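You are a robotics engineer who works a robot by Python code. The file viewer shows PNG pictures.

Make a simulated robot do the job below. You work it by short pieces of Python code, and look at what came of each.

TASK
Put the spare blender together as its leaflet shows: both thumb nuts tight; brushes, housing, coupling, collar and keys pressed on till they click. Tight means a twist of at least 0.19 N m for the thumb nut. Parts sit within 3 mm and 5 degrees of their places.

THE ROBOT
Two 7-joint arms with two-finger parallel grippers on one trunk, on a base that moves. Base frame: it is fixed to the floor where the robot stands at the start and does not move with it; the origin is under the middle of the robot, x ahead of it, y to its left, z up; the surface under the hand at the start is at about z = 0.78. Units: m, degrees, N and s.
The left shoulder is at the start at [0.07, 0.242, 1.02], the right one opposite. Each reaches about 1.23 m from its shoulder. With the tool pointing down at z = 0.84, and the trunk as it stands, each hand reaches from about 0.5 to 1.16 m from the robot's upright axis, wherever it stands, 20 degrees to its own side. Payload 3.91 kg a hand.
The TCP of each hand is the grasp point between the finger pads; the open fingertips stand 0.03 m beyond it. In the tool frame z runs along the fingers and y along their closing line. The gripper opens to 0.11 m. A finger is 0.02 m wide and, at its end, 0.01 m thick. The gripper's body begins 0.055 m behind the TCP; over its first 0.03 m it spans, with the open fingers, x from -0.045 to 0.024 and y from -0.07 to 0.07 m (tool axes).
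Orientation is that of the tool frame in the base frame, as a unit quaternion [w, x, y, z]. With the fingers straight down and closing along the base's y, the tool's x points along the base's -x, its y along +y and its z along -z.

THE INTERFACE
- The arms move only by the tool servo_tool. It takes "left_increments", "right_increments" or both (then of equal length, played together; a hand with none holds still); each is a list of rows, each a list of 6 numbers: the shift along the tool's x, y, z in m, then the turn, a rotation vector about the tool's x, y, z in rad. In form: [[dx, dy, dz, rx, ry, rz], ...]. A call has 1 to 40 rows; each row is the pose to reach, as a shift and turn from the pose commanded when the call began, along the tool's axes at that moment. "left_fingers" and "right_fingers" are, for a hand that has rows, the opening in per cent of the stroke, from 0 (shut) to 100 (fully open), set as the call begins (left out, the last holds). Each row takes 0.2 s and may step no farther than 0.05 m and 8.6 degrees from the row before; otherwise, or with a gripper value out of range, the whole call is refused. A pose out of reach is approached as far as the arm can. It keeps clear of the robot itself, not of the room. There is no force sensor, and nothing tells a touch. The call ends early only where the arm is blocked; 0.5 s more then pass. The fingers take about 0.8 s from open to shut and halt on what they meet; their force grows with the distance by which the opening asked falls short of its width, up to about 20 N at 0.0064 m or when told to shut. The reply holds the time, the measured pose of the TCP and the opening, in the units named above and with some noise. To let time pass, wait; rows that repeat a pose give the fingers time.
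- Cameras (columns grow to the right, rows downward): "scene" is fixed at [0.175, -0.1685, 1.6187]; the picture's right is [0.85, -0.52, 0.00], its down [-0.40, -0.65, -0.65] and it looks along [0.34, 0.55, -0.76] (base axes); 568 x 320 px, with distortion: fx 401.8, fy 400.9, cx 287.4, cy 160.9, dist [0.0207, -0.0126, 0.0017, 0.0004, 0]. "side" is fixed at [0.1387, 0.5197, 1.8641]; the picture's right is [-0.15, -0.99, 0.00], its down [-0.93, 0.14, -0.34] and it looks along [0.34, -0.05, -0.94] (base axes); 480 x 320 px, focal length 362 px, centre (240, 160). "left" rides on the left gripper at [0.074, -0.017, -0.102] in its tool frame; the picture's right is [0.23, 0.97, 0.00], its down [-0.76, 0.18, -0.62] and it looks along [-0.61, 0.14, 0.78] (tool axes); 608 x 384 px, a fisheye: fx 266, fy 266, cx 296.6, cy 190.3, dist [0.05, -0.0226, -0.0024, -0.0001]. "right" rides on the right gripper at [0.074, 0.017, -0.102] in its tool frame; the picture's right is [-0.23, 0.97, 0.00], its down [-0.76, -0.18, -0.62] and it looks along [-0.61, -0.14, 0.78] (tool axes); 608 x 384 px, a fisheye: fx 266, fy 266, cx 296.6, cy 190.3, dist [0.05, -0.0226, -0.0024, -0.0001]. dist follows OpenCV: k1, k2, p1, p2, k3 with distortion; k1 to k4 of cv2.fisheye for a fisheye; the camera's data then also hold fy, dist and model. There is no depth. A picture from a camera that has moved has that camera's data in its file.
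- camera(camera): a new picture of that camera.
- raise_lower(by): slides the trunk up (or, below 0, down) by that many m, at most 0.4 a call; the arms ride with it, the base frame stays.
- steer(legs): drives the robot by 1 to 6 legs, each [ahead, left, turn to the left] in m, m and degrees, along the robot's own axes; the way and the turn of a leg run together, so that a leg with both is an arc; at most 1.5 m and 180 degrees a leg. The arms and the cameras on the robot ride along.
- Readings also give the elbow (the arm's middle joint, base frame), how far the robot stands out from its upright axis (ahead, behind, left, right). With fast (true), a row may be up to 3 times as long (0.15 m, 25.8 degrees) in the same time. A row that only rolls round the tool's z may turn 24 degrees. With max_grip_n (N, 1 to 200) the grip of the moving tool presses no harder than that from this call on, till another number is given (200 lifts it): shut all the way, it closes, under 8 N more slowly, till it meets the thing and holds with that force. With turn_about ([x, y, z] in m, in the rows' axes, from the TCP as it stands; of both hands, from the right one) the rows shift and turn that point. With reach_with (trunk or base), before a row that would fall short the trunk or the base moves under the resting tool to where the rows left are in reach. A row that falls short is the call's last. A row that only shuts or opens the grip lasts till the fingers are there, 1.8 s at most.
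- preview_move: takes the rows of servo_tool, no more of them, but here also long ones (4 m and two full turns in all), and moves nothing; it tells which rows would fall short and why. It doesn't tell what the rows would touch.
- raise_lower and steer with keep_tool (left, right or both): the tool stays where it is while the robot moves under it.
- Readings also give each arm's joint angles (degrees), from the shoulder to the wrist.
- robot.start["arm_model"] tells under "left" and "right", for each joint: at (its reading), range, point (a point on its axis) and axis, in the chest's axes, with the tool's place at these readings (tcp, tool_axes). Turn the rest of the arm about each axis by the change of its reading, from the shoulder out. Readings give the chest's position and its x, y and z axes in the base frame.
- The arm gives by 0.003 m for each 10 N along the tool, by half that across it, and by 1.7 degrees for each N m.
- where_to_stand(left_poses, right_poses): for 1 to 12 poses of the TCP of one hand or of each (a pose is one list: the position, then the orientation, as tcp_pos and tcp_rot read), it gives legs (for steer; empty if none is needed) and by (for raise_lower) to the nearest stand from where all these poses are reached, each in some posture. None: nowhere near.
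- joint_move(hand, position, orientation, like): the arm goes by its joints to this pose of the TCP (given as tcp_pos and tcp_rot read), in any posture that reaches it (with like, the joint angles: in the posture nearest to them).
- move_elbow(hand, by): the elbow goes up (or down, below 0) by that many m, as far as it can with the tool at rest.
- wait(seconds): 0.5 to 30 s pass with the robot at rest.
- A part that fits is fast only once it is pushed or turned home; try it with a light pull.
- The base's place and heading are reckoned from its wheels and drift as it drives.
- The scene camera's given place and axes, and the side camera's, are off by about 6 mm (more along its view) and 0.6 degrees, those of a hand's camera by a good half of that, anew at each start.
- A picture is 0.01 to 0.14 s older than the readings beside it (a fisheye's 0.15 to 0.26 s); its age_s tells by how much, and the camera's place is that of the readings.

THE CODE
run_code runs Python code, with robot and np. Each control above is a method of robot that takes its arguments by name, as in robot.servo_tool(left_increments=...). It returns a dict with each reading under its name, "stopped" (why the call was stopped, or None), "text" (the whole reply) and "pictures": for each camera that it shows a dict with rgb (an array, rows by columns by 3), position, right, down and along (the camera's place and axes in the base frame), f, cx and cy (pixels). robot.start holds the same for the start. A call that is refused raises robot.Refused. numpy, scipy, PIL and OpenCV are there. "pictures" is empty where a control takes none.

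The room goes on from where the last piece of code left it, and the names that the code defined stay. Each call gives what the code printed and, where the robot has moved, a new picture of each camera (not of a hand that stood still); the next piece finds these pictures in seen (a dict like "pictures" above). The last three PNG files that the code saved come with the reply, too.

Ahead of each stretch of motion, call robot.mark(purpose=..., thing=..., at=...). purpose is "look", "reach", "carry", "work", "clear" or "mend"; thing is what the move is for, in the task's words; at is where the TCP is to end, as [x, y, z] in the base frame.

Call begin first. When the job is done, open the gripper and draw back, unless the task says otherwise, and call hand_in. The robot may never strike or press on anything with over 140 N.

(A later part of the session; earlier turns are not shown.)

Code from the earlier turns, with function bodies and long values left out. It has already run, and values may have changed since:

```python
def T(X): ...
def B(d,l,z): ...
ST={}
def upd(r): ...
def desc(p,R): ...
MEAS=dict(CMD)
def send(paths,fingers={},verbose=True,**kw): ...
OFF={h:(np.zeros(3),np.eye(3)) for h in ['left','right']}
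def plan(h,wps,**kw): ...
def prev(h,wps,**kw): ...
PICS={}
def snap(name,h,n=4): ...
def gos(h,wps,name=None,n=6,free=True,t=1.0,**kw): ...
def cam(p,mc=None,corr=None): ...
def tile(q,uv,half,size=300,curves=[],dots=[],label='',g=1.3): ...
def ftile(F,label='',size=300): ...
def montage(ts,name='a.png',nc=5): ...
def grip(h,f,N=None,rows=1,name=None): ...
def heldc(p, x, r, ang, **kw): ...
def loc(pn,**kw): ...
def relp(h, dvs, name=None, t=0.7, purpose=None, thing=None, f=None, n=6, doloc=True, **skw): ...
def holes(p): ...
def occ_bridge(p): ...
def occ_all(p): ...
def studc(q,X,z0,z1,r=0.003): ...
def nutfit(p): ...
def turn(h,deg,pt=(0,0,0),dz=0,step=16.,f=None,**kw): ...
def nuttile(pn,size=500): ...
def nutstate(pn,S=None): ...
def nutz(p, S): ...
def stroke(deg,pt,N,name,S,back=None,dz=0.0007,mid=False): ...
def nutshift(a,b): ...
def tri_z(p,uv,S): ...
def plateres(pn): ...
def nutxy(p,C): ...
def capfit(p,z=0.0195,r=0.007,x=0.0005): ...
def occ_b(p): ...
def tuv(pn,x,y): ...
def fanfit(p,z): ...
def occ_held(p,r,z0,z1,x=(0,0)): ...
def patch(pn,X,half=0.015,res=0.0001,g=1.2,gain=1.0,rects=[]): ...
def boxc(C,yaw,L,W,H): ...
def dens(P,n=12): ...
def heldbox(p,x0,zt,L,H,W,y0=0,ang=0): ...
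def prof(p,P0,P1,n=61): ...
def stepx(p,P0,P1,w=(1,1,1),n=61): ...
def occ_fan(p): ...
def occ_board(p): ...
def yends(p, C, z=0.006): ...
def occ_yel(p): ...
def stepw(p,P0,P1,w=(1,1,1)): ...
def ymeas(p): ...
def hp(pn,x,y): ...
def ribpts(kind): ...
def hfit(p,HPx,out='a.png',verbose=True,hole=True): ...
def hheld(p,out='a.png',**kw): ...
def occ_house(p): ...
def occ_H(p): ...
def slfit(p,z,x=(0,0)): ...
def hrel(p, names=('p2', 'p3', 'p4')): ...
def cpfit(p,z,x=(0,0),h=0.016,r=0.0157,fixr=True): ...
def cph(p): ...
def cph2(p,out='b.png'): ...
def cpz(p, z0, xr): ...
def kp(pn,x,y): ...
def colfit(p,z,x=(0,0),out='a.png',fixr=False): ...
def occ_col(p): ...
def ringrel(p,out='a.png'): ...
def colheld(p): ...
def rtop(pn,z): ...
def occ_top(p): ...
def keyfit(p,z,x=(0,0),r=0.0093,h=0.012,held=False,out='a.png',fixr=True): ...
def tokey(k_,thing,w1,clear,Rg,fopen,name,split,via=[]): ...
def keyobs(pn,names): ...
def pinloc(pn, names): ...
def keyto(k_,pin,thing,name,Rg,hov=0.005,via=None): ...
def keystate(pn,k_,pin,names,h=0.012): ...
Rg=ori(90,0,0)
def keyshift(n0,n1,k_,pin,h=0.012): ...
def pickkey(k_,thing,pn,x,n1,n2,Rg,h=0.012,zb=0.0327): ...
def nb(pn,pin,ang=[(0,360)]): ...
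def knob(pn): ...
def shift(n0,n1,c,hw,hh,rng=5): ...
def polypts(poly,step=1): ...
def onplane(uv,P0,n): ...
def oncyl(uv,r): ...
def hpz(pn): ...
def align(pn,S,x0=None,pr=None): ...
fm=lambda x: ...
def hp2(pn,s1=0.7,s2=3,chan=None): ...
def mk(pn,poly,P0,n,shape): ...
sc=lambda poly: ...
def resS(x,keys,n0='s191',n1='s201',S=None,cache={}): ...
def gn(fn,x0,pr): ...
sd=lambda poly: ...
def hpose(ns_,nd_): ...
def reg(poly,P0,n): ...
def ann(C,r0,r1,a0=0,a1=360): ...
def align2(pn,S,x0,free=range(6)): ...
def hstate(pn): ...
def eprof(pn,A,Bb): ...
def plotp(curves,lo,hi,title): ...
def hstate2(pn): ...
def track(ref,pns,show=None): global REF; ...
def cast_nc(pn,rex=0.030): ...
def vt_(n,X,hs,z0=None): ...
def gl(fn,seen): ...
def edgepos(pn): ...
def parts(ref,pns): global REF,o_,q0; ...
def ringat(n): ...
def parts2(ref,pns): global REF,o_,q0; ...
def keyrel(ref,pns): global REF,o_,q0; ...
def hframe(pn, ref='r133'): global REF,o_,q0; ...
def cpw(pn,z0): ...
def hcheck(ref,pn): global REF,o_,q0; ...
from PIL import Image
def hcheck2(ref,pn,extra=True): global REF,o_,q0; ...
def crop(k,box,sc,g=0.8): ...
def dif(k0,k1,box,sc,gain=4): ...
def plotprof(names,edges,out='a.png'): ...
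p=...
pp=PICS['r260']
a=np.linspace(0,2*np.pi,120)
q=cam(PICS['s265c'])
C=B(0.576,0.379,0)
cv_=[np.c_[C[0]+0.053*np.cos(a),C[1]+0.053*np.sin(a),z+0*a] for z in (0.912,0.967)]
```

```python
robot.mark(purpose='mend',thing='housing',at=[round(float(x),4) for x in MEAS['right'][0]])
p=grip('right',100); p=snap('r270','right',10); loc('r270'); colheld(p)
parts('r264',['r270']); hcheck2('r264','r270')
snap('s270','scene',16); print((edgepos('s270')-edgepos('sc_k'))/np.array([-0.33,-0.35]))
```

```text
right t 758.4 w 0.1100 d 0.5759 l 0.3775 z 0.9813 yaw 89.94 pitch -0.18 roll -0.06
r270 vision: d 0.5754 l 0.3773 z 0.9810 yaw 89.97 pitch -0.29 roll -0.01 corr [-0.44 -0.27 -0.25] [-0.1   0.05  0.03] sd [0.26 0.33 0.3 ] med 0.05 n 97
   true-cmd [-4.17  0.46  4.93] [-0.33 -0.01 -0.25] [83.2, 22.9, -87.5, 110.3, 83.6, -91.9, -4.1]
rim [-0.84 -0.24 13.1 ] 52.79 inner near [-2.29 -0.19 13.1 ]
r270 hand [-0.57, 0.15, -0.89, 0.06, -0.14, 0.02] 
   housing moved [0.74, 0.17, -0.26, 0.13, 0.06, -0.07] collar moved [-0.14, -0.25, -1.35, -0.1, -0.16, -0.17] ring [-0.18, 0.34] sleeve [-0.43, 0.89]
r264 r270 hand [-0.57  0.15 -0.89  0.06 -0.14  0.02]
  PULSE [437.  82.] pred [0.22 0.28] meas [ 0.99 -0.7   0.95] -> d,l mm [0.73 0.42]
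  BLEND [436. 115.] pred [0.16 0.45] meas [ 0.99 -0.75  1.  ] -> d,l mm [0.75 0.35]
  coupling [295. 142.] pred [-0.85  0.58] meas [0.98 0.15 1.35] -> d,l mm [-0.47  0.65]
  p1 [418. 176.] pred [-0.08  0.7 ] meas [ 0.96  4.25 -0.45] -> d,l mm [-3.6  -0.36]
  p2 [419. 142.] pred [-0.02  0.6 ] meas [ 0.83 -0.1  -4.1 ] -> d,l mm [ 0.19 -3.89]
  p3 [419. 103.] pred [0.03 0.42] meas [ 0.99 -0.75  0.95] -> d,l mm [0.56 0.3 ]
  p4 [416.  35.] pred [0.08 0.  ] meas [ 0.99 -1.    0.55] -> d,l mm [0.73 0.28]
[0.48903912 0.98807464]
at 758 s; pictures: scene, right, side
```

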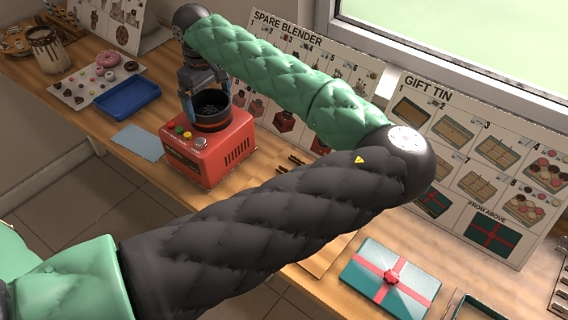

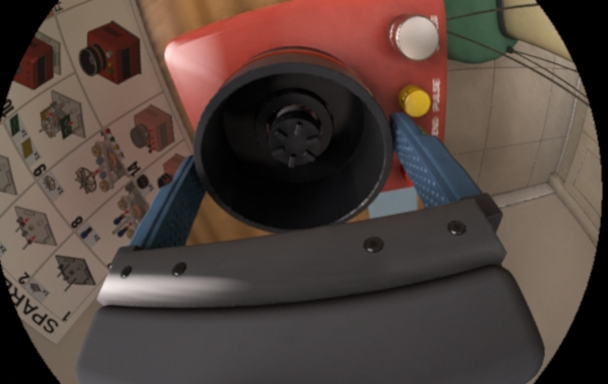

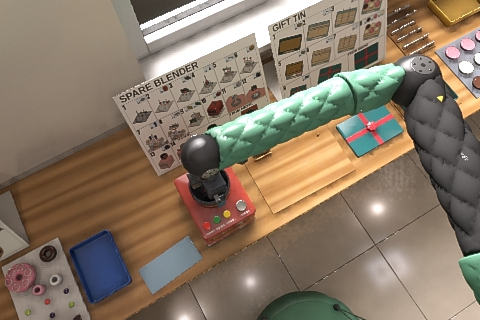

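```python
p=relp('right',[(-0.0001,0.0003,-0.005),(-0.0001,0.0006,-0.014),(-0.0001,0.0009,-0.024),(-0.0001,0.001,-0.032),(-0.0001,0.001,-0.036)],name='r271',purpose='mend',thing='housing',n=10)
print(ST['stopped'])
snap('s271','scene',16); print((edgepos('s271')-edgepos('sc_k'))/np.array([-0.33,-0.35]))
t,R=cam(p)['tool2']; zr=float(t[2]-0.967)
F=heldc(p,[-0.001,0,zr],0.053,[(35,75),(285,325)],sw=0.002,minst=1.5,fixr=True); print(np.round(F['x']*1e3,2),F['n'])
```

```text
right t 760.5 d 0.5754 l 0.3781 z 0.9422 yaw 90.02 pitch -0.19 roll -0.05 w 0.1100 off [-4.1  0.3  2.1]
r271 vision: d 0.5749 l 0.3772 z 0.9438 yaw 90.02 pitch -0.24 roll -0.11 corr [-0.54 -0.94  1.66] [-0.05 -0.06  0.01] sd [0.26 0.24 0.28] med 0.10 n 68
   true-cmd [-4.61 -0.65  3.73] [-0.28 -0.11 -0.2 ] [80.9, 22.9, -89.1, 109.8, 80.8, -90.3, -4.4]
None
[0.50641589 0.94820629]
[ -0.95  -0.57 -23.17] 20
at 761 s; pictures: scene, right, side
```

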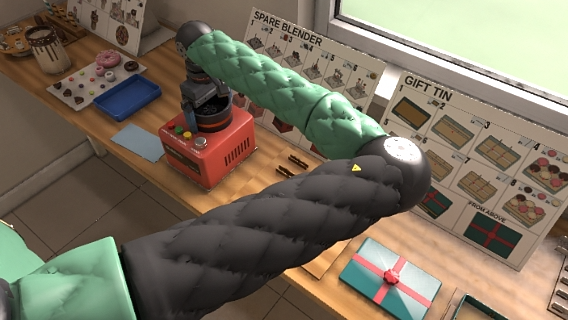

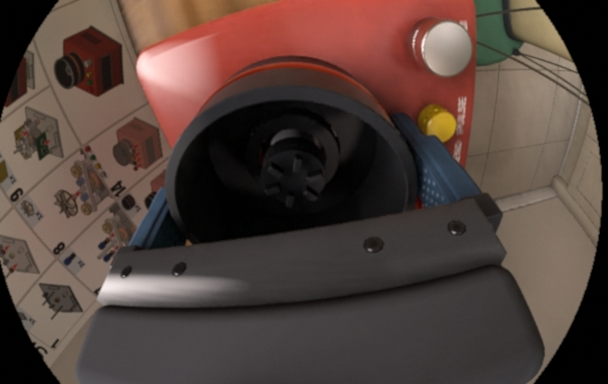

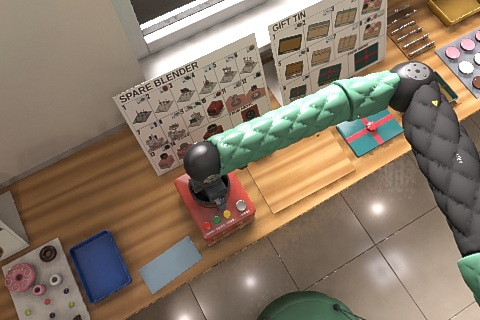

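```python
p=relp('right',[(0,0,-0.003),(0,0,-0.007),(0,0,-0.0105)],name='r272',purpose='work',thing='housing',n=10)
print(ST['stopped'])
snap('s272','scene',16); print((edgepos('s272')-edgepos('sc_k'))/np.array([-0.33,-0.35]))
parts('r271',['r272']); hcheck2('r271','r272')
```

```text
right t 762.1 d 0.5753 l 0.3781 z 0.9421 yaw 90.10 pitch -0.17 roll 0.09 w 0.1100 off [-4.2  0.3 12.5]
r272 vision: d 0.5747 l 0.3776 z 0.9426 yaw 89.87 pitch -0.20 roll 0.16 corr [-0.6  -0.49  0.49] [-0.03  0.06 -0.22] sd [0.27 0.24 0.23] med 0.15 n 71
   true-cmd [-4.84 -0.22 13.03] [-0.24  0.16 -0.35] [80.7, 22.8, -89.1, 109.5, 80.7, -90.3, -4.6]
None
[-0.18857331 -0.06584052]
r272 hand [-1.08, -0.42, -1.7, 0.05, 0.04, 0.05] 
   housing moved [-0.63, -0.35, -0.03, -0.12, 0.05, -0.02] collar moved [-0.64, -0.94, -0.53, -1.16, -0.1, -0.32] ring [-0.59, 0.36] sleeve [0.01, 0.93]
r271 r272 hand [-1.08 -0.42 -1.7   0.05  0.04  0.05]
  PULSE [464. 101.] pred [-0.24  1.96] meas [1.   0.85 1.1 ] -> d,l mm [-0.72 -0.47]
  BLEND [460. 140.] pred [-0.4   2.14] meas [0.99 0.6  1.75] -> d,l mm [-0.72 -0.17]
  coupling [292. 179.] pred [-2.06  3.17] meas [ 0.93 -2.    3.4 ] -> d,l mm [0.   0.14]
  p1 [435. 210.] pred [-0.78  2.43] meas [ 0.96  0.15 -0.  ] -> d,l mm [-0.39 -2.19]
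  p2 [440. 174.] pred [-0.68  2.51] meas [0.97 0.4  0.4 ] -> d,l mm [-0.55 -1.47]
  p3 [444. 129.] pred [-0.52  2.41] meas [0.97 0.75 1.25] -> d,l mm [-0.73 -0.6 ]
  p4 [446.  46.] pred [-0.24  1.73] meas [1.   0.9  0.75] -> d,l mm [-0.63 -0.44]
at 762 s; pictures: scene, side
```

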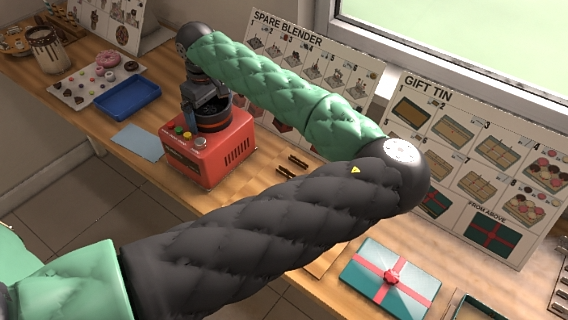

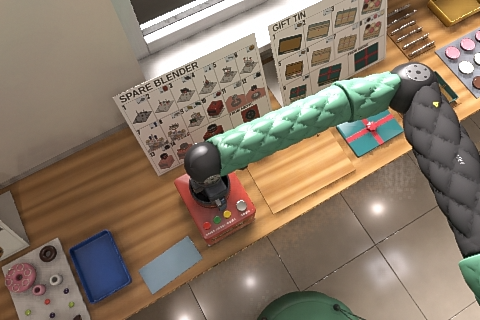

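```python
p=relp('right',[(0.0002,0,0.005),(0.0005,0,0.010),(0.0006,0,0.016),(0.0006,0,0.026),(0.0006,0,0.038),(0.0006,0,0.046)],name='r273',purpose='reach',thing='collar',n=10)
print(ST['stopped']); colheld(p)
snap('s273','scene',16); print((edgepos('s273')-edgepos('sc_k'))/np.array([-0.33,-0.35]))
parts('r264',['r273']); hcheck2('r264','r273')
```

```text
right t 764.3 d 0.5740 l 0.3781 z 0.9799 yaw 89.94 pitch -0.13 roll -0.10 w 0.1100 off [-6.1  0.3  4.3]
r273 vision: d 0.5740 l 0.3776 z 0.9800 yaw 89.96 pitch -0.25 roll -0.11 corr [ 0.06 -0.42  0.15] [-0.12 -0.01  0.02] sd [0.26 0.33 0.31] med 0.06 n 95
   true-cmd [-6.07 -0.16  4.41] [-0.29 -0.11 -0.26] [82.9, 22.9, -87.5, 110.3, 83.3, -92.0, -4.0]
None
rim [-0.6  -0.89 13.1 ] 53.16 inner near [-1.59 -0.92 13.1 ]
[-0.13826819 -0.03686783]
r273 hand [-1.71, 0.63, -1.66, 0.05, -0.15, 0.01] 
   housing moved [0.15, -0.21, -0.18, 0.15, 0.08, -0.07] collar moved [-0.83, -0.53, -1.37, -0.14, -0.17, -1.25] ring [-0.54, 1.16] sleeve [-0.46, 1.87]
r264 r273 hand [-1.71  0.63 -1.66  0.05 -0.15  0.01]
  PULSE [437.  82.] pred [-0.72  0.08] meas [ 0.99 -0.8   0.25] -> d,l mm [0.06 0.12]
  BLEND [436. 115.] pred [-0.71  0.45] meas [ 1.   -0.8   0.45] -> d,l mm [ 0.07 -0.01]
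  coupling [295. 142.] pred [-2.9   0.87] meas [ 0.96 -1.7   1.8 ] -> d,l mm [-0.55  0.78]
  p1 [418. 176.] pred [-1.03  1.03] meas [ 0.95  4.2  -0.5 ] -> d,l mm [-4.32 -0.58]
  p2 [419. 142.] pred [-1.06  0.77] meas [ 0.83 -0.2  -4.75] -> d,l mm [-0.52 -4.42]
  p3 [419. 103.] pred [-1.1   0.36] meas [ 0.99 -0.9   0.35] -> d,l mm [-0.14  0.01]
  p4 [416.  35.] pred [-1.24 -0.51] meas [ 0.99 -1.45 -0.65] -> d,l mm [ 0.13 -0.09]
at 764 s; pictures: scene, right, side
```

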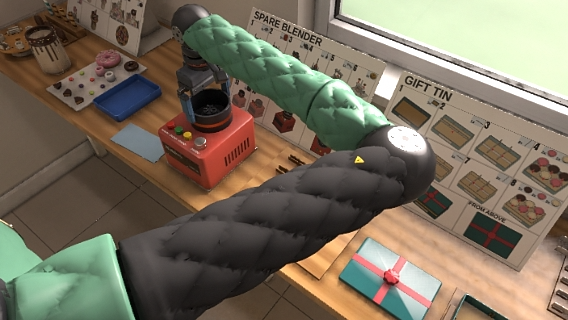

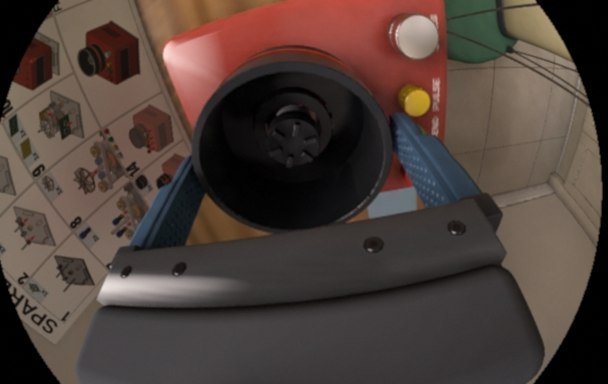

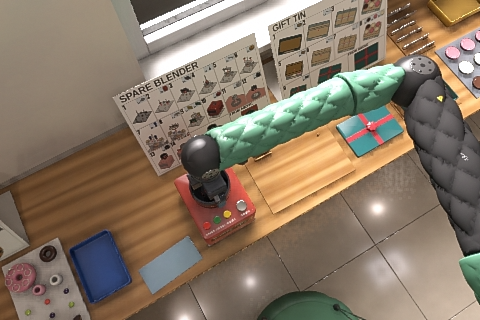

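```python
p=relp('right',[(0.0009,0,0.0)],name='r274',n=10)
colheld(p)
```

```text
right t 765.7 d 0.5767 l 0.3764 z 0.9804 yaw 90.01 pitch -0.17 roll -0.07 w 0.1100 off [-4.3 -1.4  4.8]
r274 vision: d 0.5760 l 0.3772 z 0.9804 yaw 90.09 pitch -0.19 roll -0.02 corr [-0.76  0.79  0.03] [-0.02  0.05  0.08] sd [0.26 0.33 0.31] med 0.06 n 94
   true-cmd [-5.02 -0.65  4.83] [-0.23 -0.02 -0.13] [82.9, 22.9, -87.5, 110.1, 83.4, -92.0, -4.2]
rim [-0.48  1.04 13.1 ] 53.02 inner near [-1.52  0.77 13.1 ]
at 766 s; pictures: scene, side
```

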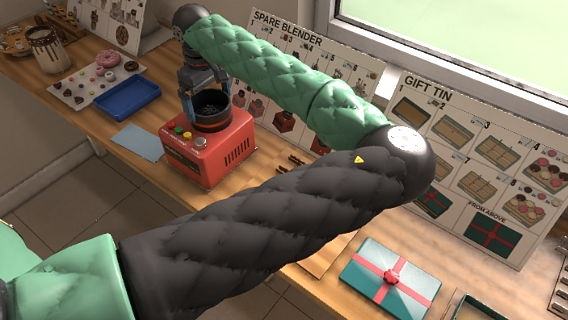

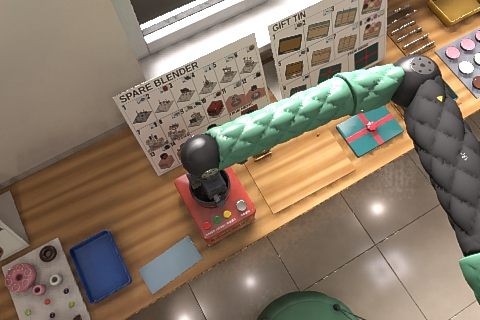

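```python
robot.mark(purpose='reach',thing='collar',at=[round(float(x),4) for x in B(0.5753,0.3773,0.9802)])
p=relp('right',[(-0.0006,0,0.0003)]*3,name='r275',n=10,f=0,max_grip_n=7)
print(ST['stopped']); colheld(p)
hcheck2('r274','r275')
```

```text
right t 767.7 d 0.5765 l 0.3775 z 0.9799 yaw 89.95 pitch -0.06 roll -0.36 w 0.1066 off [-3.9 -0.3  4. ]
r275 vision: d 0.5753 l 0.3778 z 0.9802 yaw 90.00 pitch -0.11 roll -0.31 corr [-1.21  0.26  0.22] [-0.05  0.05  0.04] sd [0.26 0.33 0.31] med 0.06 n 96
   true-cmd [-5.1  -0.05  4.26] [-0.14 -0.31 -0.22] [82.9, 22.9, -87.5, 110.4, 83.0, -91.8, -4.0]
None
rim [-0.41  0.31 13.1 ] 53.06 inner near [-1.46 -0.13 13.1 ]
r274 r275 hand [-0.86  0.09 -0.2   0.18 -0.3   0.  ]
  PULSE [438.  83.] pred [-0.15 -0.01] meas [ 1.   -0.05 -0.05] -> d,l mm [-0.08 -0.02]
  BLEND [437. 116.] pred [-0.19  0.1 ] meas [ 1.   -0.1   0.05] -> d,l mm [-0.08 -0.03]
  coupling [294. 143.] pred [-1.16  0.07] meas [ 0.97 -1.15  0.2 ] -> d,l mm [0.01 0.09]
  p1 [418. 177.] pred [-0.47  0.21] meas [ 0.97 -3.65  0.7 ] -> d,l mm [ 2.65 -0.07]
  p2 [420. 143.] pred [-0.46  0.19] meas [ 0.87 -0.95  2.1 ] -> d,l mm [0.32 1.51]
  p3 [420. 104.] pred [-0.43  0.1 ] meas [ 0.99 -0.25  0.05] -> d,l mm [-0.13 -0.02]
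  p4 [418.  36.] pred [-0.4  -0.18] meas [ 0.99 -0.5  -0.25] -> d,l mm [ 0.06 -0.04]
at 768 s; pictures: scene, right, side
```

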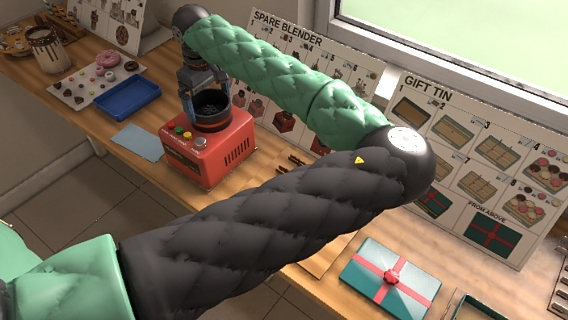

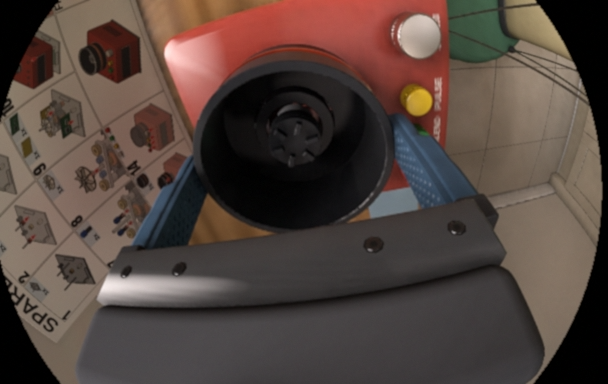

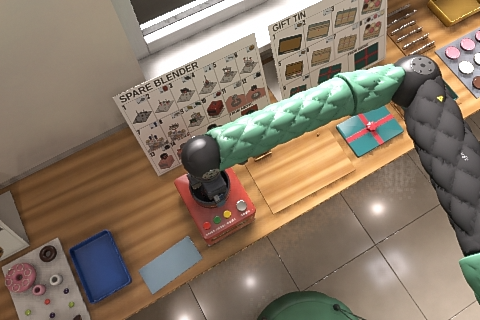

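```python
p=relp('right',[(0,0,0.0009),(0,0,0.0018)],name='r276',n=12,purpose='work',thing='collar')
print(ST['stopped']); colheld(p)
parts('r275',['r276']); hcheck2('r275','r276')
snap('s276','scene',16); print((edgepos('s276')-edgepos('sc_k'))/np.array([-0.33,-0.35]))
```

```text
right t 768.9 d 0.5764 l 0.3775 z 0.9800 yaw 89.95 pitch -0.08 roll -0.36 w 0.1066 off [-4.  -0.3  2.3]
r276 vision: d 0.5753 l 0.3778 z 0.9802 yaw 89.99 pitch -0.13 roll -0.30 corr [-1.13  0.27  0.17] [-0.05  0.05  0.04] sd [0.26 0.33 0.3 ] med 0.05 n 96
   true-cmd [-5.12 -0.04  2.47] [-0.17 -0.3  -0.23] [82.9, 22.9, -87.5, 110.4, 83.0, -91.8, -3.9]
None
rim [-0.4   0.29 13.1 ] 53.08 inner near [-1.4  -0.07 13.1 ]
r276 hand [0.01, 0.01, 0.02, -0.03, 0.01, -0.01] 
   housing moved [0.04, -0.0, 0.02, -0.01, 0.02, 0.0] collar moved [0.0, -0.0, 0.01, -0.01, 0.01, -0.01] ring [0.01, 0.05] sleeve [0.01, 0.03]
r275 r276 hand [ 0.01  0.01  0.02 -0.03  0.01 -0.01]
  PULSE [438.  82.] pred [-0.03 -0.  ] meas [ 1. -0. -0.] -> d,l mm [-0.02  0.  ]
  BLEND [437. 116.] pred [-0.02 -0.  ] meas [ 1. -0. -0.] -> d,l mm [-0.02  0.  ]
  coupling [293. 142.] pred [0.01 0.  ] meas [ 1. -0. -0.] -> d,l mm [ 0. -0.]
  p1 [418. 177.] pred [0. 0.] meas [ 1. -0. -0.] -> d,l mm [ 0. -0.]
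  p2 [420. 143.] pred [-0.01 -0.01] meas [ 1. -0. -0.] -> d,l mm [-0.01  0.01]
  p3 [420. 103.] pred [-0.02 -0.01] meas [ 1. -0. -0.] -> d,l mm [-0.01  0.01]
  p4 [417.  35.] pred [-0.04  0.  ] meas [ 1. -0. -0.] -> d,l mm [-0.03  0.  ]
[-0.23971911 -0.06123169]
at 769 s; pictures: scene, side
```

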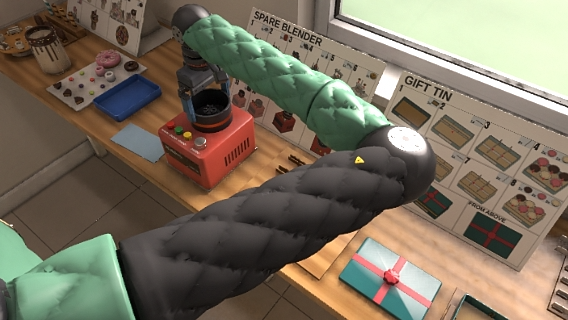

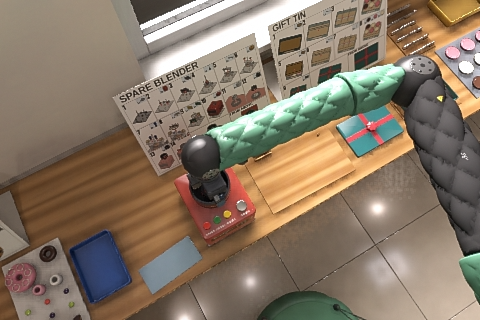

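```python
p=relp('right',[(0,0,0.0007)],name='r277',n=12,purpose='work',thing='housing')
print(ST['stopped']); colheld(p)
parts('r275',['r277']); hcheck2('r275','r277')
snap('s277','scene',16); print((edgepos('s277')-edgepos('sc_k'))/np.array([-0.33,-0.35]))
```

```text
right t 769.9 d 0.5764 l 0.3776 z 0.9800 yaw 89.94 pitch -0.09 roll -0.35 w 0.1066 off [-4.  -0.2  1.6]
r277 vision: d 0.5753 l 0.3778 z 0.9802 yaw 89.98 pitch -0.14 roll -0.29 corr [-1.14  0.22  0.17] [-0.05  0.06  0.04] sd [0.26 0.33 0.3 ] med 0.05 n 96
   true-cmd [-5.09 -0.02  1.76] [-0.18 -0.29 -0.24] [82.9, 22.9, -87.5, 110.4, 83.0, -91.8, -3.9]
None
rim [-0.43  0.27 13.1 ] 53.08 inner near [-1.42 -0.1  13.1 ]
r277 hand [0.01, 0.0, 0.02, -0.03, 0.02, -0.01] 
   housing moved [-0.01, -0.01, 0.02, -0.02, -0.01, 0.0] collar moved [-0.0, -0.02, 0.01, 0.04, -0.02, -0.01] ring [0.01, -0.07] sleeve [-0.0, 0.02]
r275 r277 hand [ 0.01  0.    0.02 -0.03  0.02 -0.01]
  PULSE [438.  82.] pred [-0.05 -0.01] meas [ 1. -0. -0.] -> d,l mm [-0.04  0.01]
  BLEND [437. 116.] pred [-0.03 -0.01] meas [ 1. -0. -0.] -> d,l mm [-0.03  0.01]
  coupling [293. 142.] pred [0.01 0.01] meas [ 1. -0. -0.] -> d,l mm [ 0.   -0.01]
  p1 [418. 177.] pred [ 0. -0.] meas [ 1. -0. -0.] -> d,l mm [0. 0.]
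  p2 [420. 143.] pred [-0.01 -0.01] meas [ 1. -0. -0.] -> d,l mm [-0.01  0.01]
  p3 [420. 103.] pred [-0.04 -0.01] meas [ 1.   -0.05 -0.  ] -> d,l mm [0.01 0.01]
  p4 [417.  35.] pred [-0.07  0.  ] meas [ 1.   -0.05 -0.05] -> d,l mm [-0.02 -0.03]
[-0.16880233 -0.1132327 ]
at 770 s; pictures: scene, side
```

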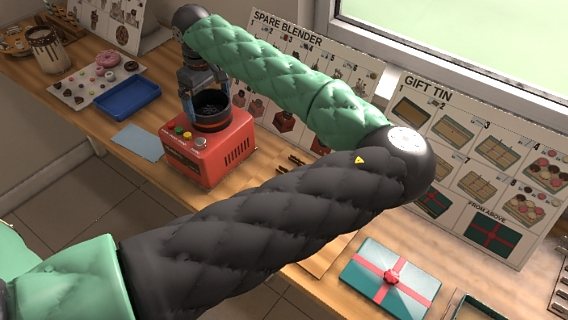

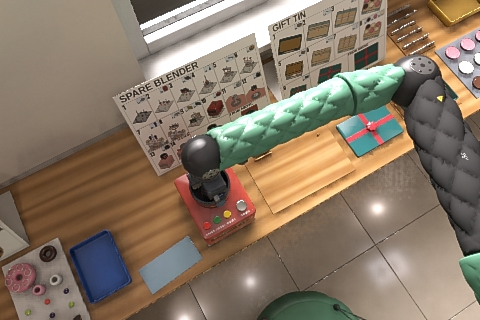

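```python
robot.mark(purpose='clear',thing='collar',at=[round(float(x),4) for x in B(0.5753,0.3785,1.006)])
grip('right',100)
p=relp('right',[(0,0.0002,0.004),(0,0.0005,0.012),(0,0.0008,0.020),(0,0.0008,0.024)],name='r278',n=10,t=0.5)
print(ST['stopped'])
snap('s278','scene',16); print((edgepos('s278')-edgepos('sc_k'))/np.array([-0.33,-0.35]))
t,R=cam(p)['tool2']
zc=float(t[2]-0.9405)
F2=heldc(p,[-0.001,0,zc],0.0157,[(100,260)],sw=0.002,fixr=True,minst=1.0)
print('coupling rim',np.round(T(F2['C'])*1e3,2),F2['n'],F2['rms'])
F=heldc(p,[0,0,float(t[2]-0.967)],0.053,[(0,360)],sw=0.002,minst=1.5); print('collar',np.round(T(F['C'])*1e3,2),F['r'])
montage([ftile(F2,'cp',600),tile(cam(p),F2['uv'],40,600,g=3.0)],'a.png')
```

```text
right t 771.1 w 0.1096 d 0.5762 l 0.3781 z 0.9812 yaw 89.89 pitch -0.19 roll -0.24
right t 772.9 d 0.5753 l 0.3786 z 1.0058 yaw 89.91 pitch -0.10 roll -0.34 w 0.1096 off [-5.1  0.   3.4]
r278 vision: d 0.5748 l 0.3788 z 1.0062 yaw 90.00 pitch -0.17 roll -0.31 corr [-0.48  0.19  0.42] [-0.07  0.03  0.09] sd [0.29 0.26 0.28] med 0.05 n 105
   true-cmd [-5.6   0.23  3.79] [-0.21 -0.31 -0.22] [84.2, 22.7, -86.1, 110.5, 84.9, -93.3, -3.7]
None
[-0.0879317 -0.0676791]
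coupling rim [575.38 380.   940.5 ] 39 0.28858400274736973
collar [574.74 378.07 967.  ] 0.05313984836267846
at 773 s; pictures: scene, right, side, a.png
```

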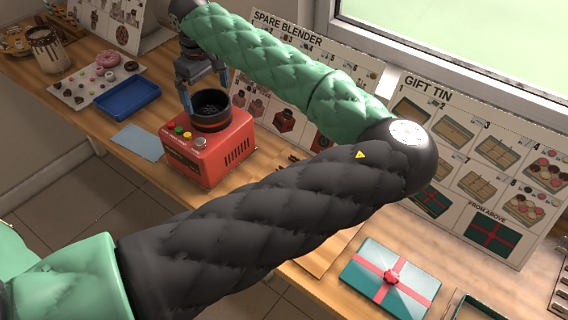

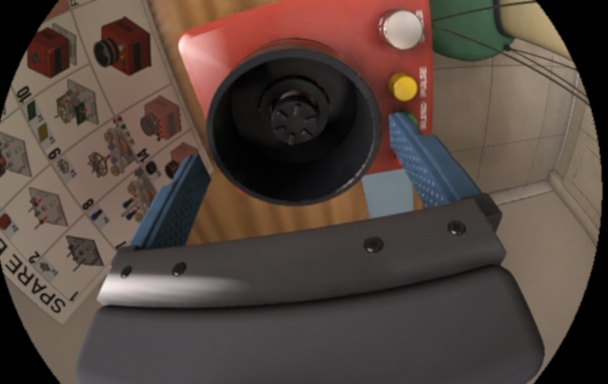

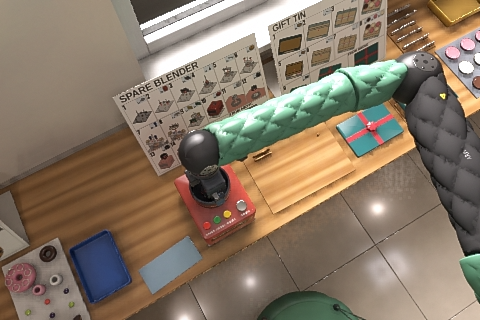

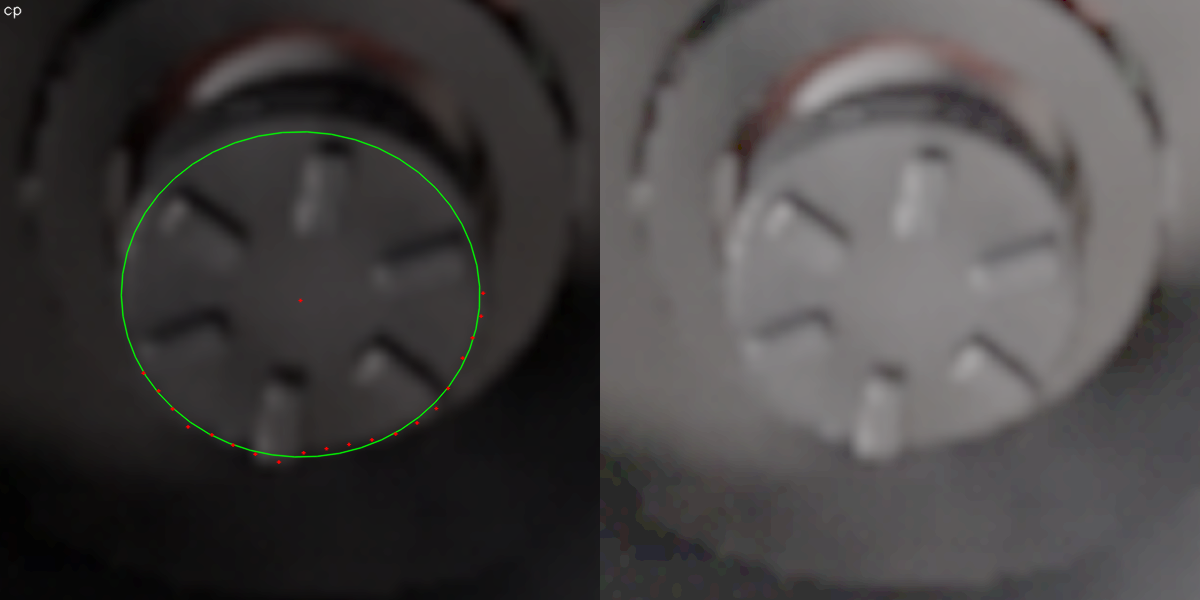

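```python
robot.mark(purpose='reach',thing='coupling',at=[round(float(x),4) for x in B(0.5752,0.3786,0.9608)])
r=upd(robot.servo_tool(right_increments=[[0.]*6],right_fingers=38.,max_grip_n=200)); print(ST['right_grip_width'],ST['stopped'])
assert ST['right_grip_width']<0.06
p=relp('right',[(-0.0001,0,-0.005),(-0.0002,0.0001,-0.016),(-0.0002,0.0002,-0.029),(-0.0002,0.0002,-0.040),(-0.0002,0.0002,-0.0456)],name='r279',n=10)
print(ST['stopped'])
F2,F3=cpw('r279',0.0203); cpw('r209',0.020); cpw('r210',0.020)
montage([ftile(F2,'rim',500),ftile(F3,'foot',500),tile(cam(p),F2['uv'],50,500,g=2.5)],'a.png')
```

```text
0.0417 None
right t 775.9 d 0.5748 l 0.3796 z 0.9614 yaw 89.94 pitch 0.11 roll 0.04 w 0.0417 off [-5.4  0.8  4.6]
r279 vision: d 0.5740 l 0.3794 z 0.9618 yaw 89.95 pitch 0.02 roll 0.04 corr [-0.8  -0.21  0.34] [-0.1   0.01  0.01] sd [0.25 0.33 0.32] med 0.06 n 78
   true-cmd [-6.2   0.58  4.98] [-0.02  0.04 -0.27] [82.2, 22.8, -88.4, 110.1, 82.5, -90.8, -4.1]
None
r279 tcp [574.   379.38 961.78] rim tool [ 0.37 -0.73 20.3 ] world [574.71 379.01 941.48] 0.11 | foot tool [ 0.54 -0.54 33.9 ] world [574.51 378.84 927.88] 0.07
r209 tcp [575.72 376.8  960.53] rim tool [-2.96  0.93 20.  ] world [574.86 379.82 940.53] 0.15 | foot tool [-2.25  0.88 33.6 ] world [574.96 379.14 926.93] 0.13
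r210 tcp [575.69 377.39 960.21] rim tool [-2.83 -0.36 20.  ] world [576.07 380.2  940.21] 0.23 | foot tool [-2.05 -0.39 33.6 ] world [576.11 379.41 926.61] 0.13
at 776 s; pictures: scene, right, side, a.png
```

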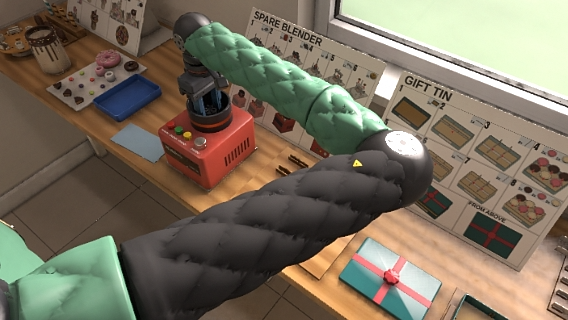

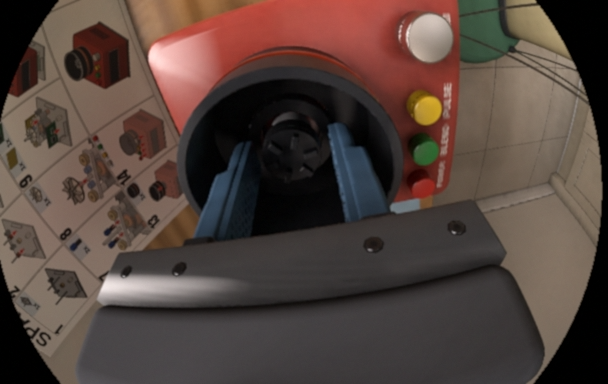

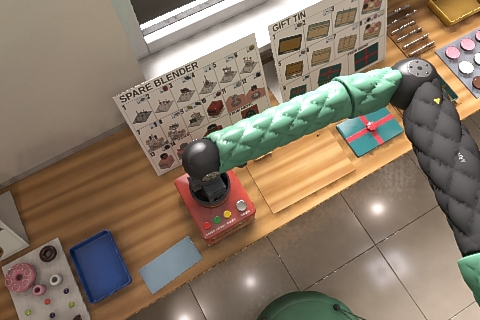

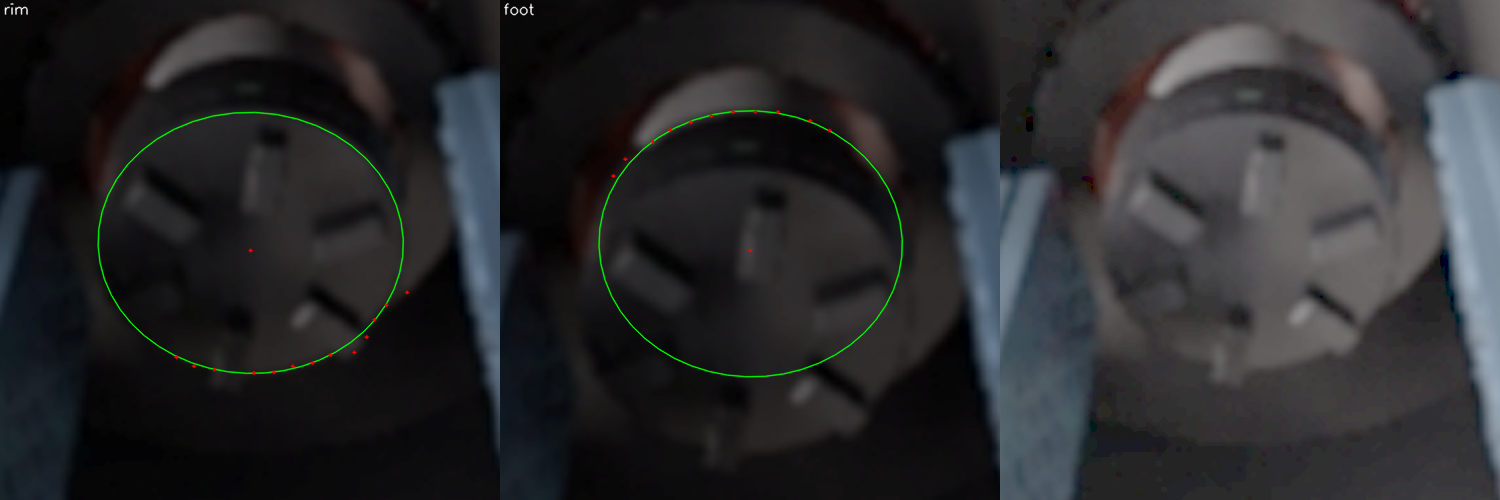

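```python
p=relp('right',[(0.0003,-0.0001,-0.0003)]*4,name='r280',n=10,f=0,max_grip_n=12)
print(ST['stopped']); cpw('r280',0.0203)
hcheck2('r279','r280')
```

```text
right t 778.2 d 0.5754 l 0.3799 z 0.9612 yaw 89.98 pitch 0.18 roll -0.13 w 0.0312 off [-5.1  1.2  4.7]
r280 vision: d 0.5748 l 0.3792 z 0.9614 yaw 89.93 pitch 0.09 roll -0.11 corr [-0.6  -0.72  0.23] [-0.09  0.02 -0.04] sd [0.25 0.33 0.31] med 0.06 n 77
   true-cmd [-5.69  0.47  4.9 ] [ 0.05 -0.11 -0.29] [82.2, 22.9, -88.4, 110.1, 82.3, -90.7, -4.1]
None
r280 tcp [574.81 379.17 961.4 ] rim tool [-0.22 -0.03 20.3 ] world [574.89 379.41 941.1 ] 0.12 | foot tool [ 8.00e-02 -2.00e-02  3.39e+01] world [574.9  379.14 927.5 ] 0.12
r279 r280 hand [ 0.76 -0.28 -0.54  0.12 -0.19 -0.02]
  PULSE [448.  88.] pred [1.91 0.56] meas [1.   1.95 0.8 ] -> d,l mm [-0.03  0.17]
  BLEND [446. 124.] pred [1.73 0.59] meas [1.   1.75 0.75] -> d,l mm [-0.02  0.13]
  coupling [289. 156.] pred [1.58 0.61] meas [0.98 1.4  0.8 ] -> d,l mm [0.12 0.1 ]
  p1 [425. 190.] pred [1.47 0.61] meas [0.99 1.5  0.15] -> d,l mm [ 0.02 -0.43]
  p2 [427. 154.] pred [1.67 0.66] meas [0.99 1.6  0.75] -> d,l mm [0.05 0.06]
  p3 [429. 111.] pred [1.9  0.66] meas [0.99 1.9  0.65] -> d,l mm [ 0.   -0.01]
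  p4 [428.  36.] pred [2.24 0.5 ] meas [1.   2.25 0.55] -> d,l mm [-0.01  0.03]
at 778 s; pictures: scene, right, side
```

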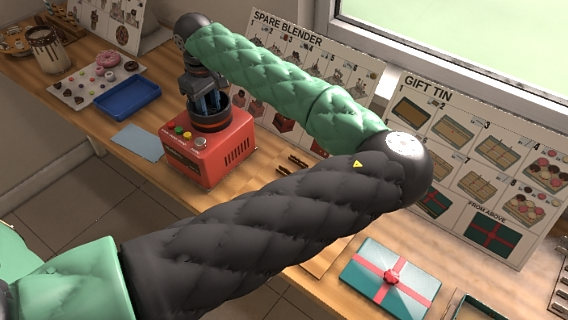

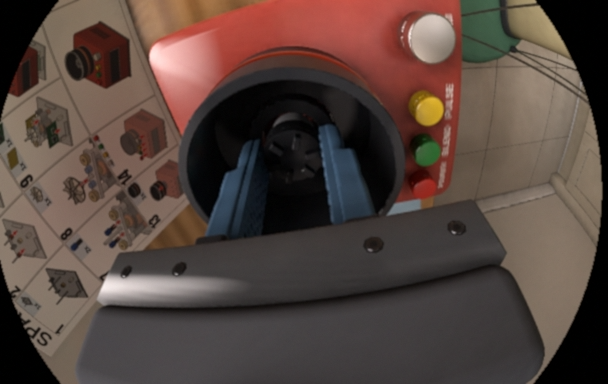

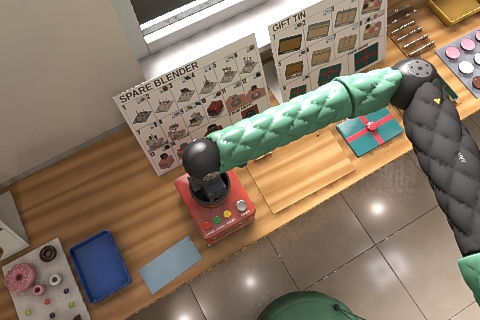

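```python
p=relp('right',[(0,0,0.0016),(0,0,0.0032),(0,0,0.0042),(0,0,0.0047)],name='r281',n=10,purpose='work',thing='coupling')
print(ST['stopped']); cpw('r281',0.0203)
hcheck2('r280','r281')
```

```text
right t 780.0 d 0.5759 l 0.3786 z 0.9622 yaw 89.99 pitch 0.22 roll -0.13 w 0.0312 off [-4.6 -0.1  1. ]
r281 vision: d 0.5753 l 0.3787 z 0.9633 yaw 90.02 pitch 0.15 roll -0.20 corr [-0.69  0.08  1.03] [-0.07 -0.07  0.03] sd [0.25 0.33 0.31] med 0.09 n 92
   true-cmd [-5.24 -0.04  2.06] [ 0.12 -0.2  -0.2 ] [82.3, 22.9, -88.2, 110.1, 82.4, -90.8, -4.1]
None
r281 tcp [575.26 378.66 963.26] rim tool [-0.2   0.07 20.3 ] world [575.26 378.92 942.96] 0.2 | foot tool [ 0.04 -0.31 33.9 ] world [575.68 378.72 929.36] 0.07
r280 r281 hand [ 0.45 -0.09  2.28 -0.   -0.01  0.  ]
  PULSE [450.  88.] pred [-1.04 -1.05] meas [ 1.   -1.   -1.05] -> d,l mm [-0.03  0.  ]
  BLEND [448. 124.] pred [-0.9 -1.4] meas [ 1.   -0.85 -1.4 ] -> d,l mm [-0.04  0.  ]
  coupling [291. 157.] pred [ 0.93 -2.23] meas [ 1. -0. -0.] -> d,l mm [0.82 1.26]
  p1 [426. 190.] pred [-0.55 -1.98] meas [ 0.98 -0.65 -1.35] -> d,l mm [0.03 0.59]
  p2 [429. 155.] pred [-0.71 -1.81] meas [ 0.99 -0.75 -1.55] -> d,l mm [0.02 0.2 ]
  p3 [431. 112.] pred [-0.88 -1.44] meas [ 0.99 -0.9  -1.25] -> d,l mm [0.01 0.12]
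  p4 [430.  36.] pred [-1.05 -0.47] meas [ 0.99 -0.9  -0.2 ] -> d,l mm [-0.08  0.15]
at 780 s; pictures: scene, side
```

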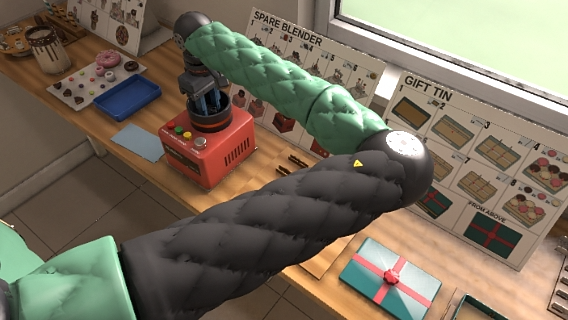

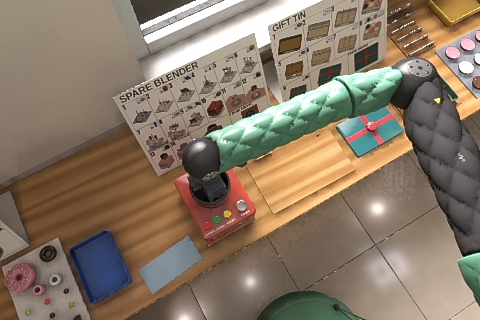

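```python
p=relp('right',[(0,0,-0.0022),(0,0,-0.0043)],name='r282',n=8,purpose='work',thing='coupling',t=0.5)
hcheck2('r280','r282')
robot.mark(purpose='clear',thing='coupling',at=[round(float(x),4) for x in B(0.5753,0.3787,1.02)])
p=grip('right',42,N=200,name='r283')
print(np.round(T(np.array(robot.start['right_tcp_pos'])),3), robot.start['right_tcp_rot'], np.round(T(np.array(robot.start['left_tcp_pos'])),3), ST['right_elbow'] if 'right_elbow' in ST else [k for k in ST])
```

```text
right t 781.1 d 0.5755 l 0.3790 z 0.9616 yaw 89.94 pitch 0.18 roll -0.15 w 0.0312 off [-5.   0.3  4.7]
r282 vision: d 0.5749 l 0.3791 z 0.9616 yaw 89.95 pitch 0.16 roll -0.13 corr [-0.54  0.08  0.04] [-0.03  0.01  0.01] sd [0.25 0.33 0.31] med 0.04 n 78
   true-cmd [-5.55  0.41  4.72] [ 0.12 -0.13 -0.27] [82.1, 22.9, -88.3, 110.1, 82.2, -90.7, -4.1]
r280 r282 hand [ 0.08 -0.    0.01  0.06 -0.07  0.01]
  PULSE [450.  88.] pred [0.3 0. ] meas [0.99 0.3  0.05] -> d,l mm [-0.    0.03]
  BLEND [448. 124.] pred [0.25 0.  ] meas [0.99 0.25 0.05] -> d,l mm [-0.    0.04]
  coupling [291. 157.] pred [ 0.18 -0.08] meas [ 1.   -0.   -0.05] -> d,l mm [ 0.1 -0. ]
  p1 [426. 190.] pred [ 0.17 -0.02] meas [ 1.    0.15 -0.  ] -> d,l mm [0.01 0.02]
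  p2 [429. 155.] pred [ 0.21 -0.  ] meas [1.   0.15 0.05] -> d,l mm [0.04 0.03]
  p3 [431. 112.] pred [0.26 0.01] meas [ 1.    0.25 -0.  ] -> d,l mm [ 0.01 -0.01]
  p4 [430.  36.] pred [ 0.35 -0.01] meas [ 1.    0.35 -0.  ] -> d,l mm [-0.    0.01]
right t 782.3 w 0.0465 d 0.5766 l 0.3781 z 0.9600 yaw 90.02 pitch 0.13 roll -0.15
[ 0.715 -0.19   1.073] [0.0, 0.0, 1.0, -0.001] [0.664 0.463 1.019] [0.5014, 0.0605, 1.149]
at 782 s; pictures: scene, right, side
```

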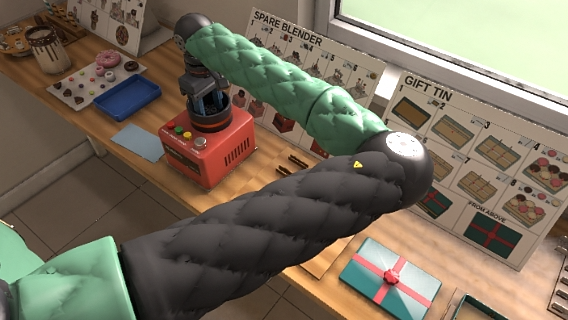

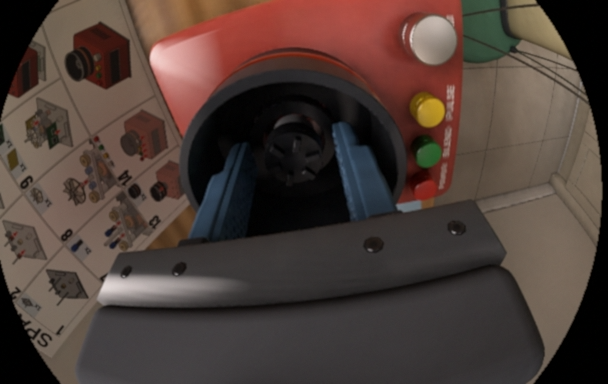

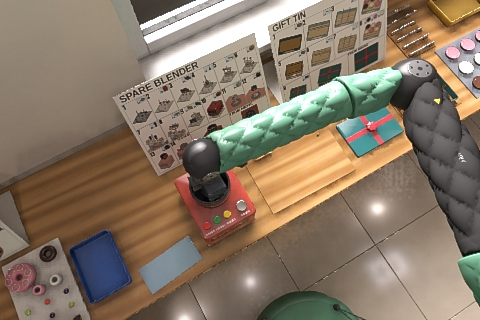

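```python
print('left',np.round(T(np.array(ST['left_tcp_pos'])),3),ST['left_grip_width'])
OFF['right']=(B(-0.005,0.0,0.004),OFF['right'][1])
w1=[(B(0.5753,0.3787,1.02),Rg,0.02)]
w2=[(B(0.5753,0.3787,1.06),Rg),(B(0.55,0.30,1.10),Rg),(B(0.52,0.17,1.11),Rg)]
print(prev('right',w1+w2))
```

```text
left [0.392 0.97  1.218] 0.11
every row is in reach
at 782 s; pictures: scene, side
```

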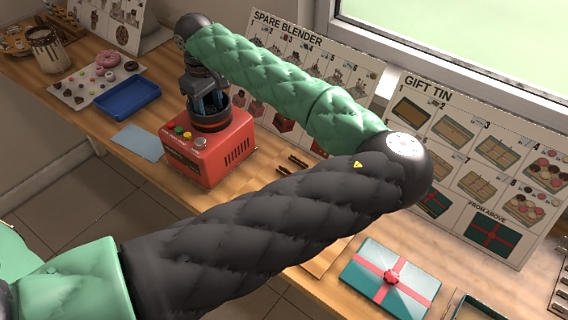

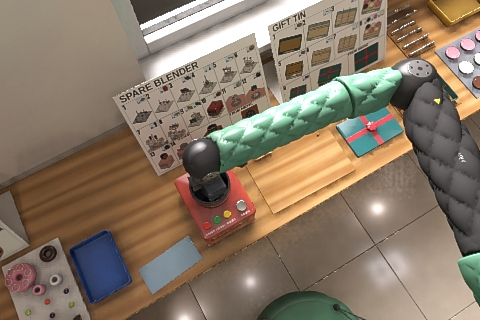

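```python
robot.mark(purpose='clear',thing='blender',at=[round(float(x),4) for x in w2[-1][0]])
r=send({'right':plan('right',w1)},verbose=False); print(r['stopped'],desc(*MEAS['right']))
assert not r['stopped'] and MEAS['right'][0][2]>1.005
p=gos('right',w2,name='r284',n=8,f=100)
print(ST['stopped'])
snap('s284','scene',24); snap('d284','side',24); print((edgepos('s284')-edgepos('sc_k'))/np.array([-0.33,-0.35]))
def up(a,sc): return np.asarray(Image.fromarray(np.clip(np.asarray(a,float),0,255).astype(np.uint8)).resize((a.shape[1]*sc,a.shape[0]*sc),Image.LANCZOS))
Image.fromarray(np.hstack([crop('s284',(145,80,275,200),7),crop('d284',(155,150,275,270),7)])).save('a.png')
Image.fromarray(np.vstack([up(robot.start['pictures']['scene']['rgb'],2),up(PICS['s284']['rgb'],2)])).save('b.png')
Image.fromarray(np.vstack([up(robot.start['pictures']['side']['rgb'],2),up(PICS['d284']['rgb'],2)])).save('c.png')
```

```text
None d 0.5762 l 0.3786 z 1.0197 yaw 89.94 pitch 0.28 roll -0.03
right t 787.2 d 0.5180 l 0.1671 z 1.1082 yaw 89.99 pitch 0.08 roll 0.14 w 0.1101 | err mm [-2.04 -2.89 -1.84] deg [ 0.08  0.14 -0.01] off [-7.  -2.9  2.2] q [ 89  47 -79 126  95 -99 -11]
None
[-0.12294478 -0.00065323]
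at 787 s; pictures: scene, right, side, a.png, b.png, c.png
```

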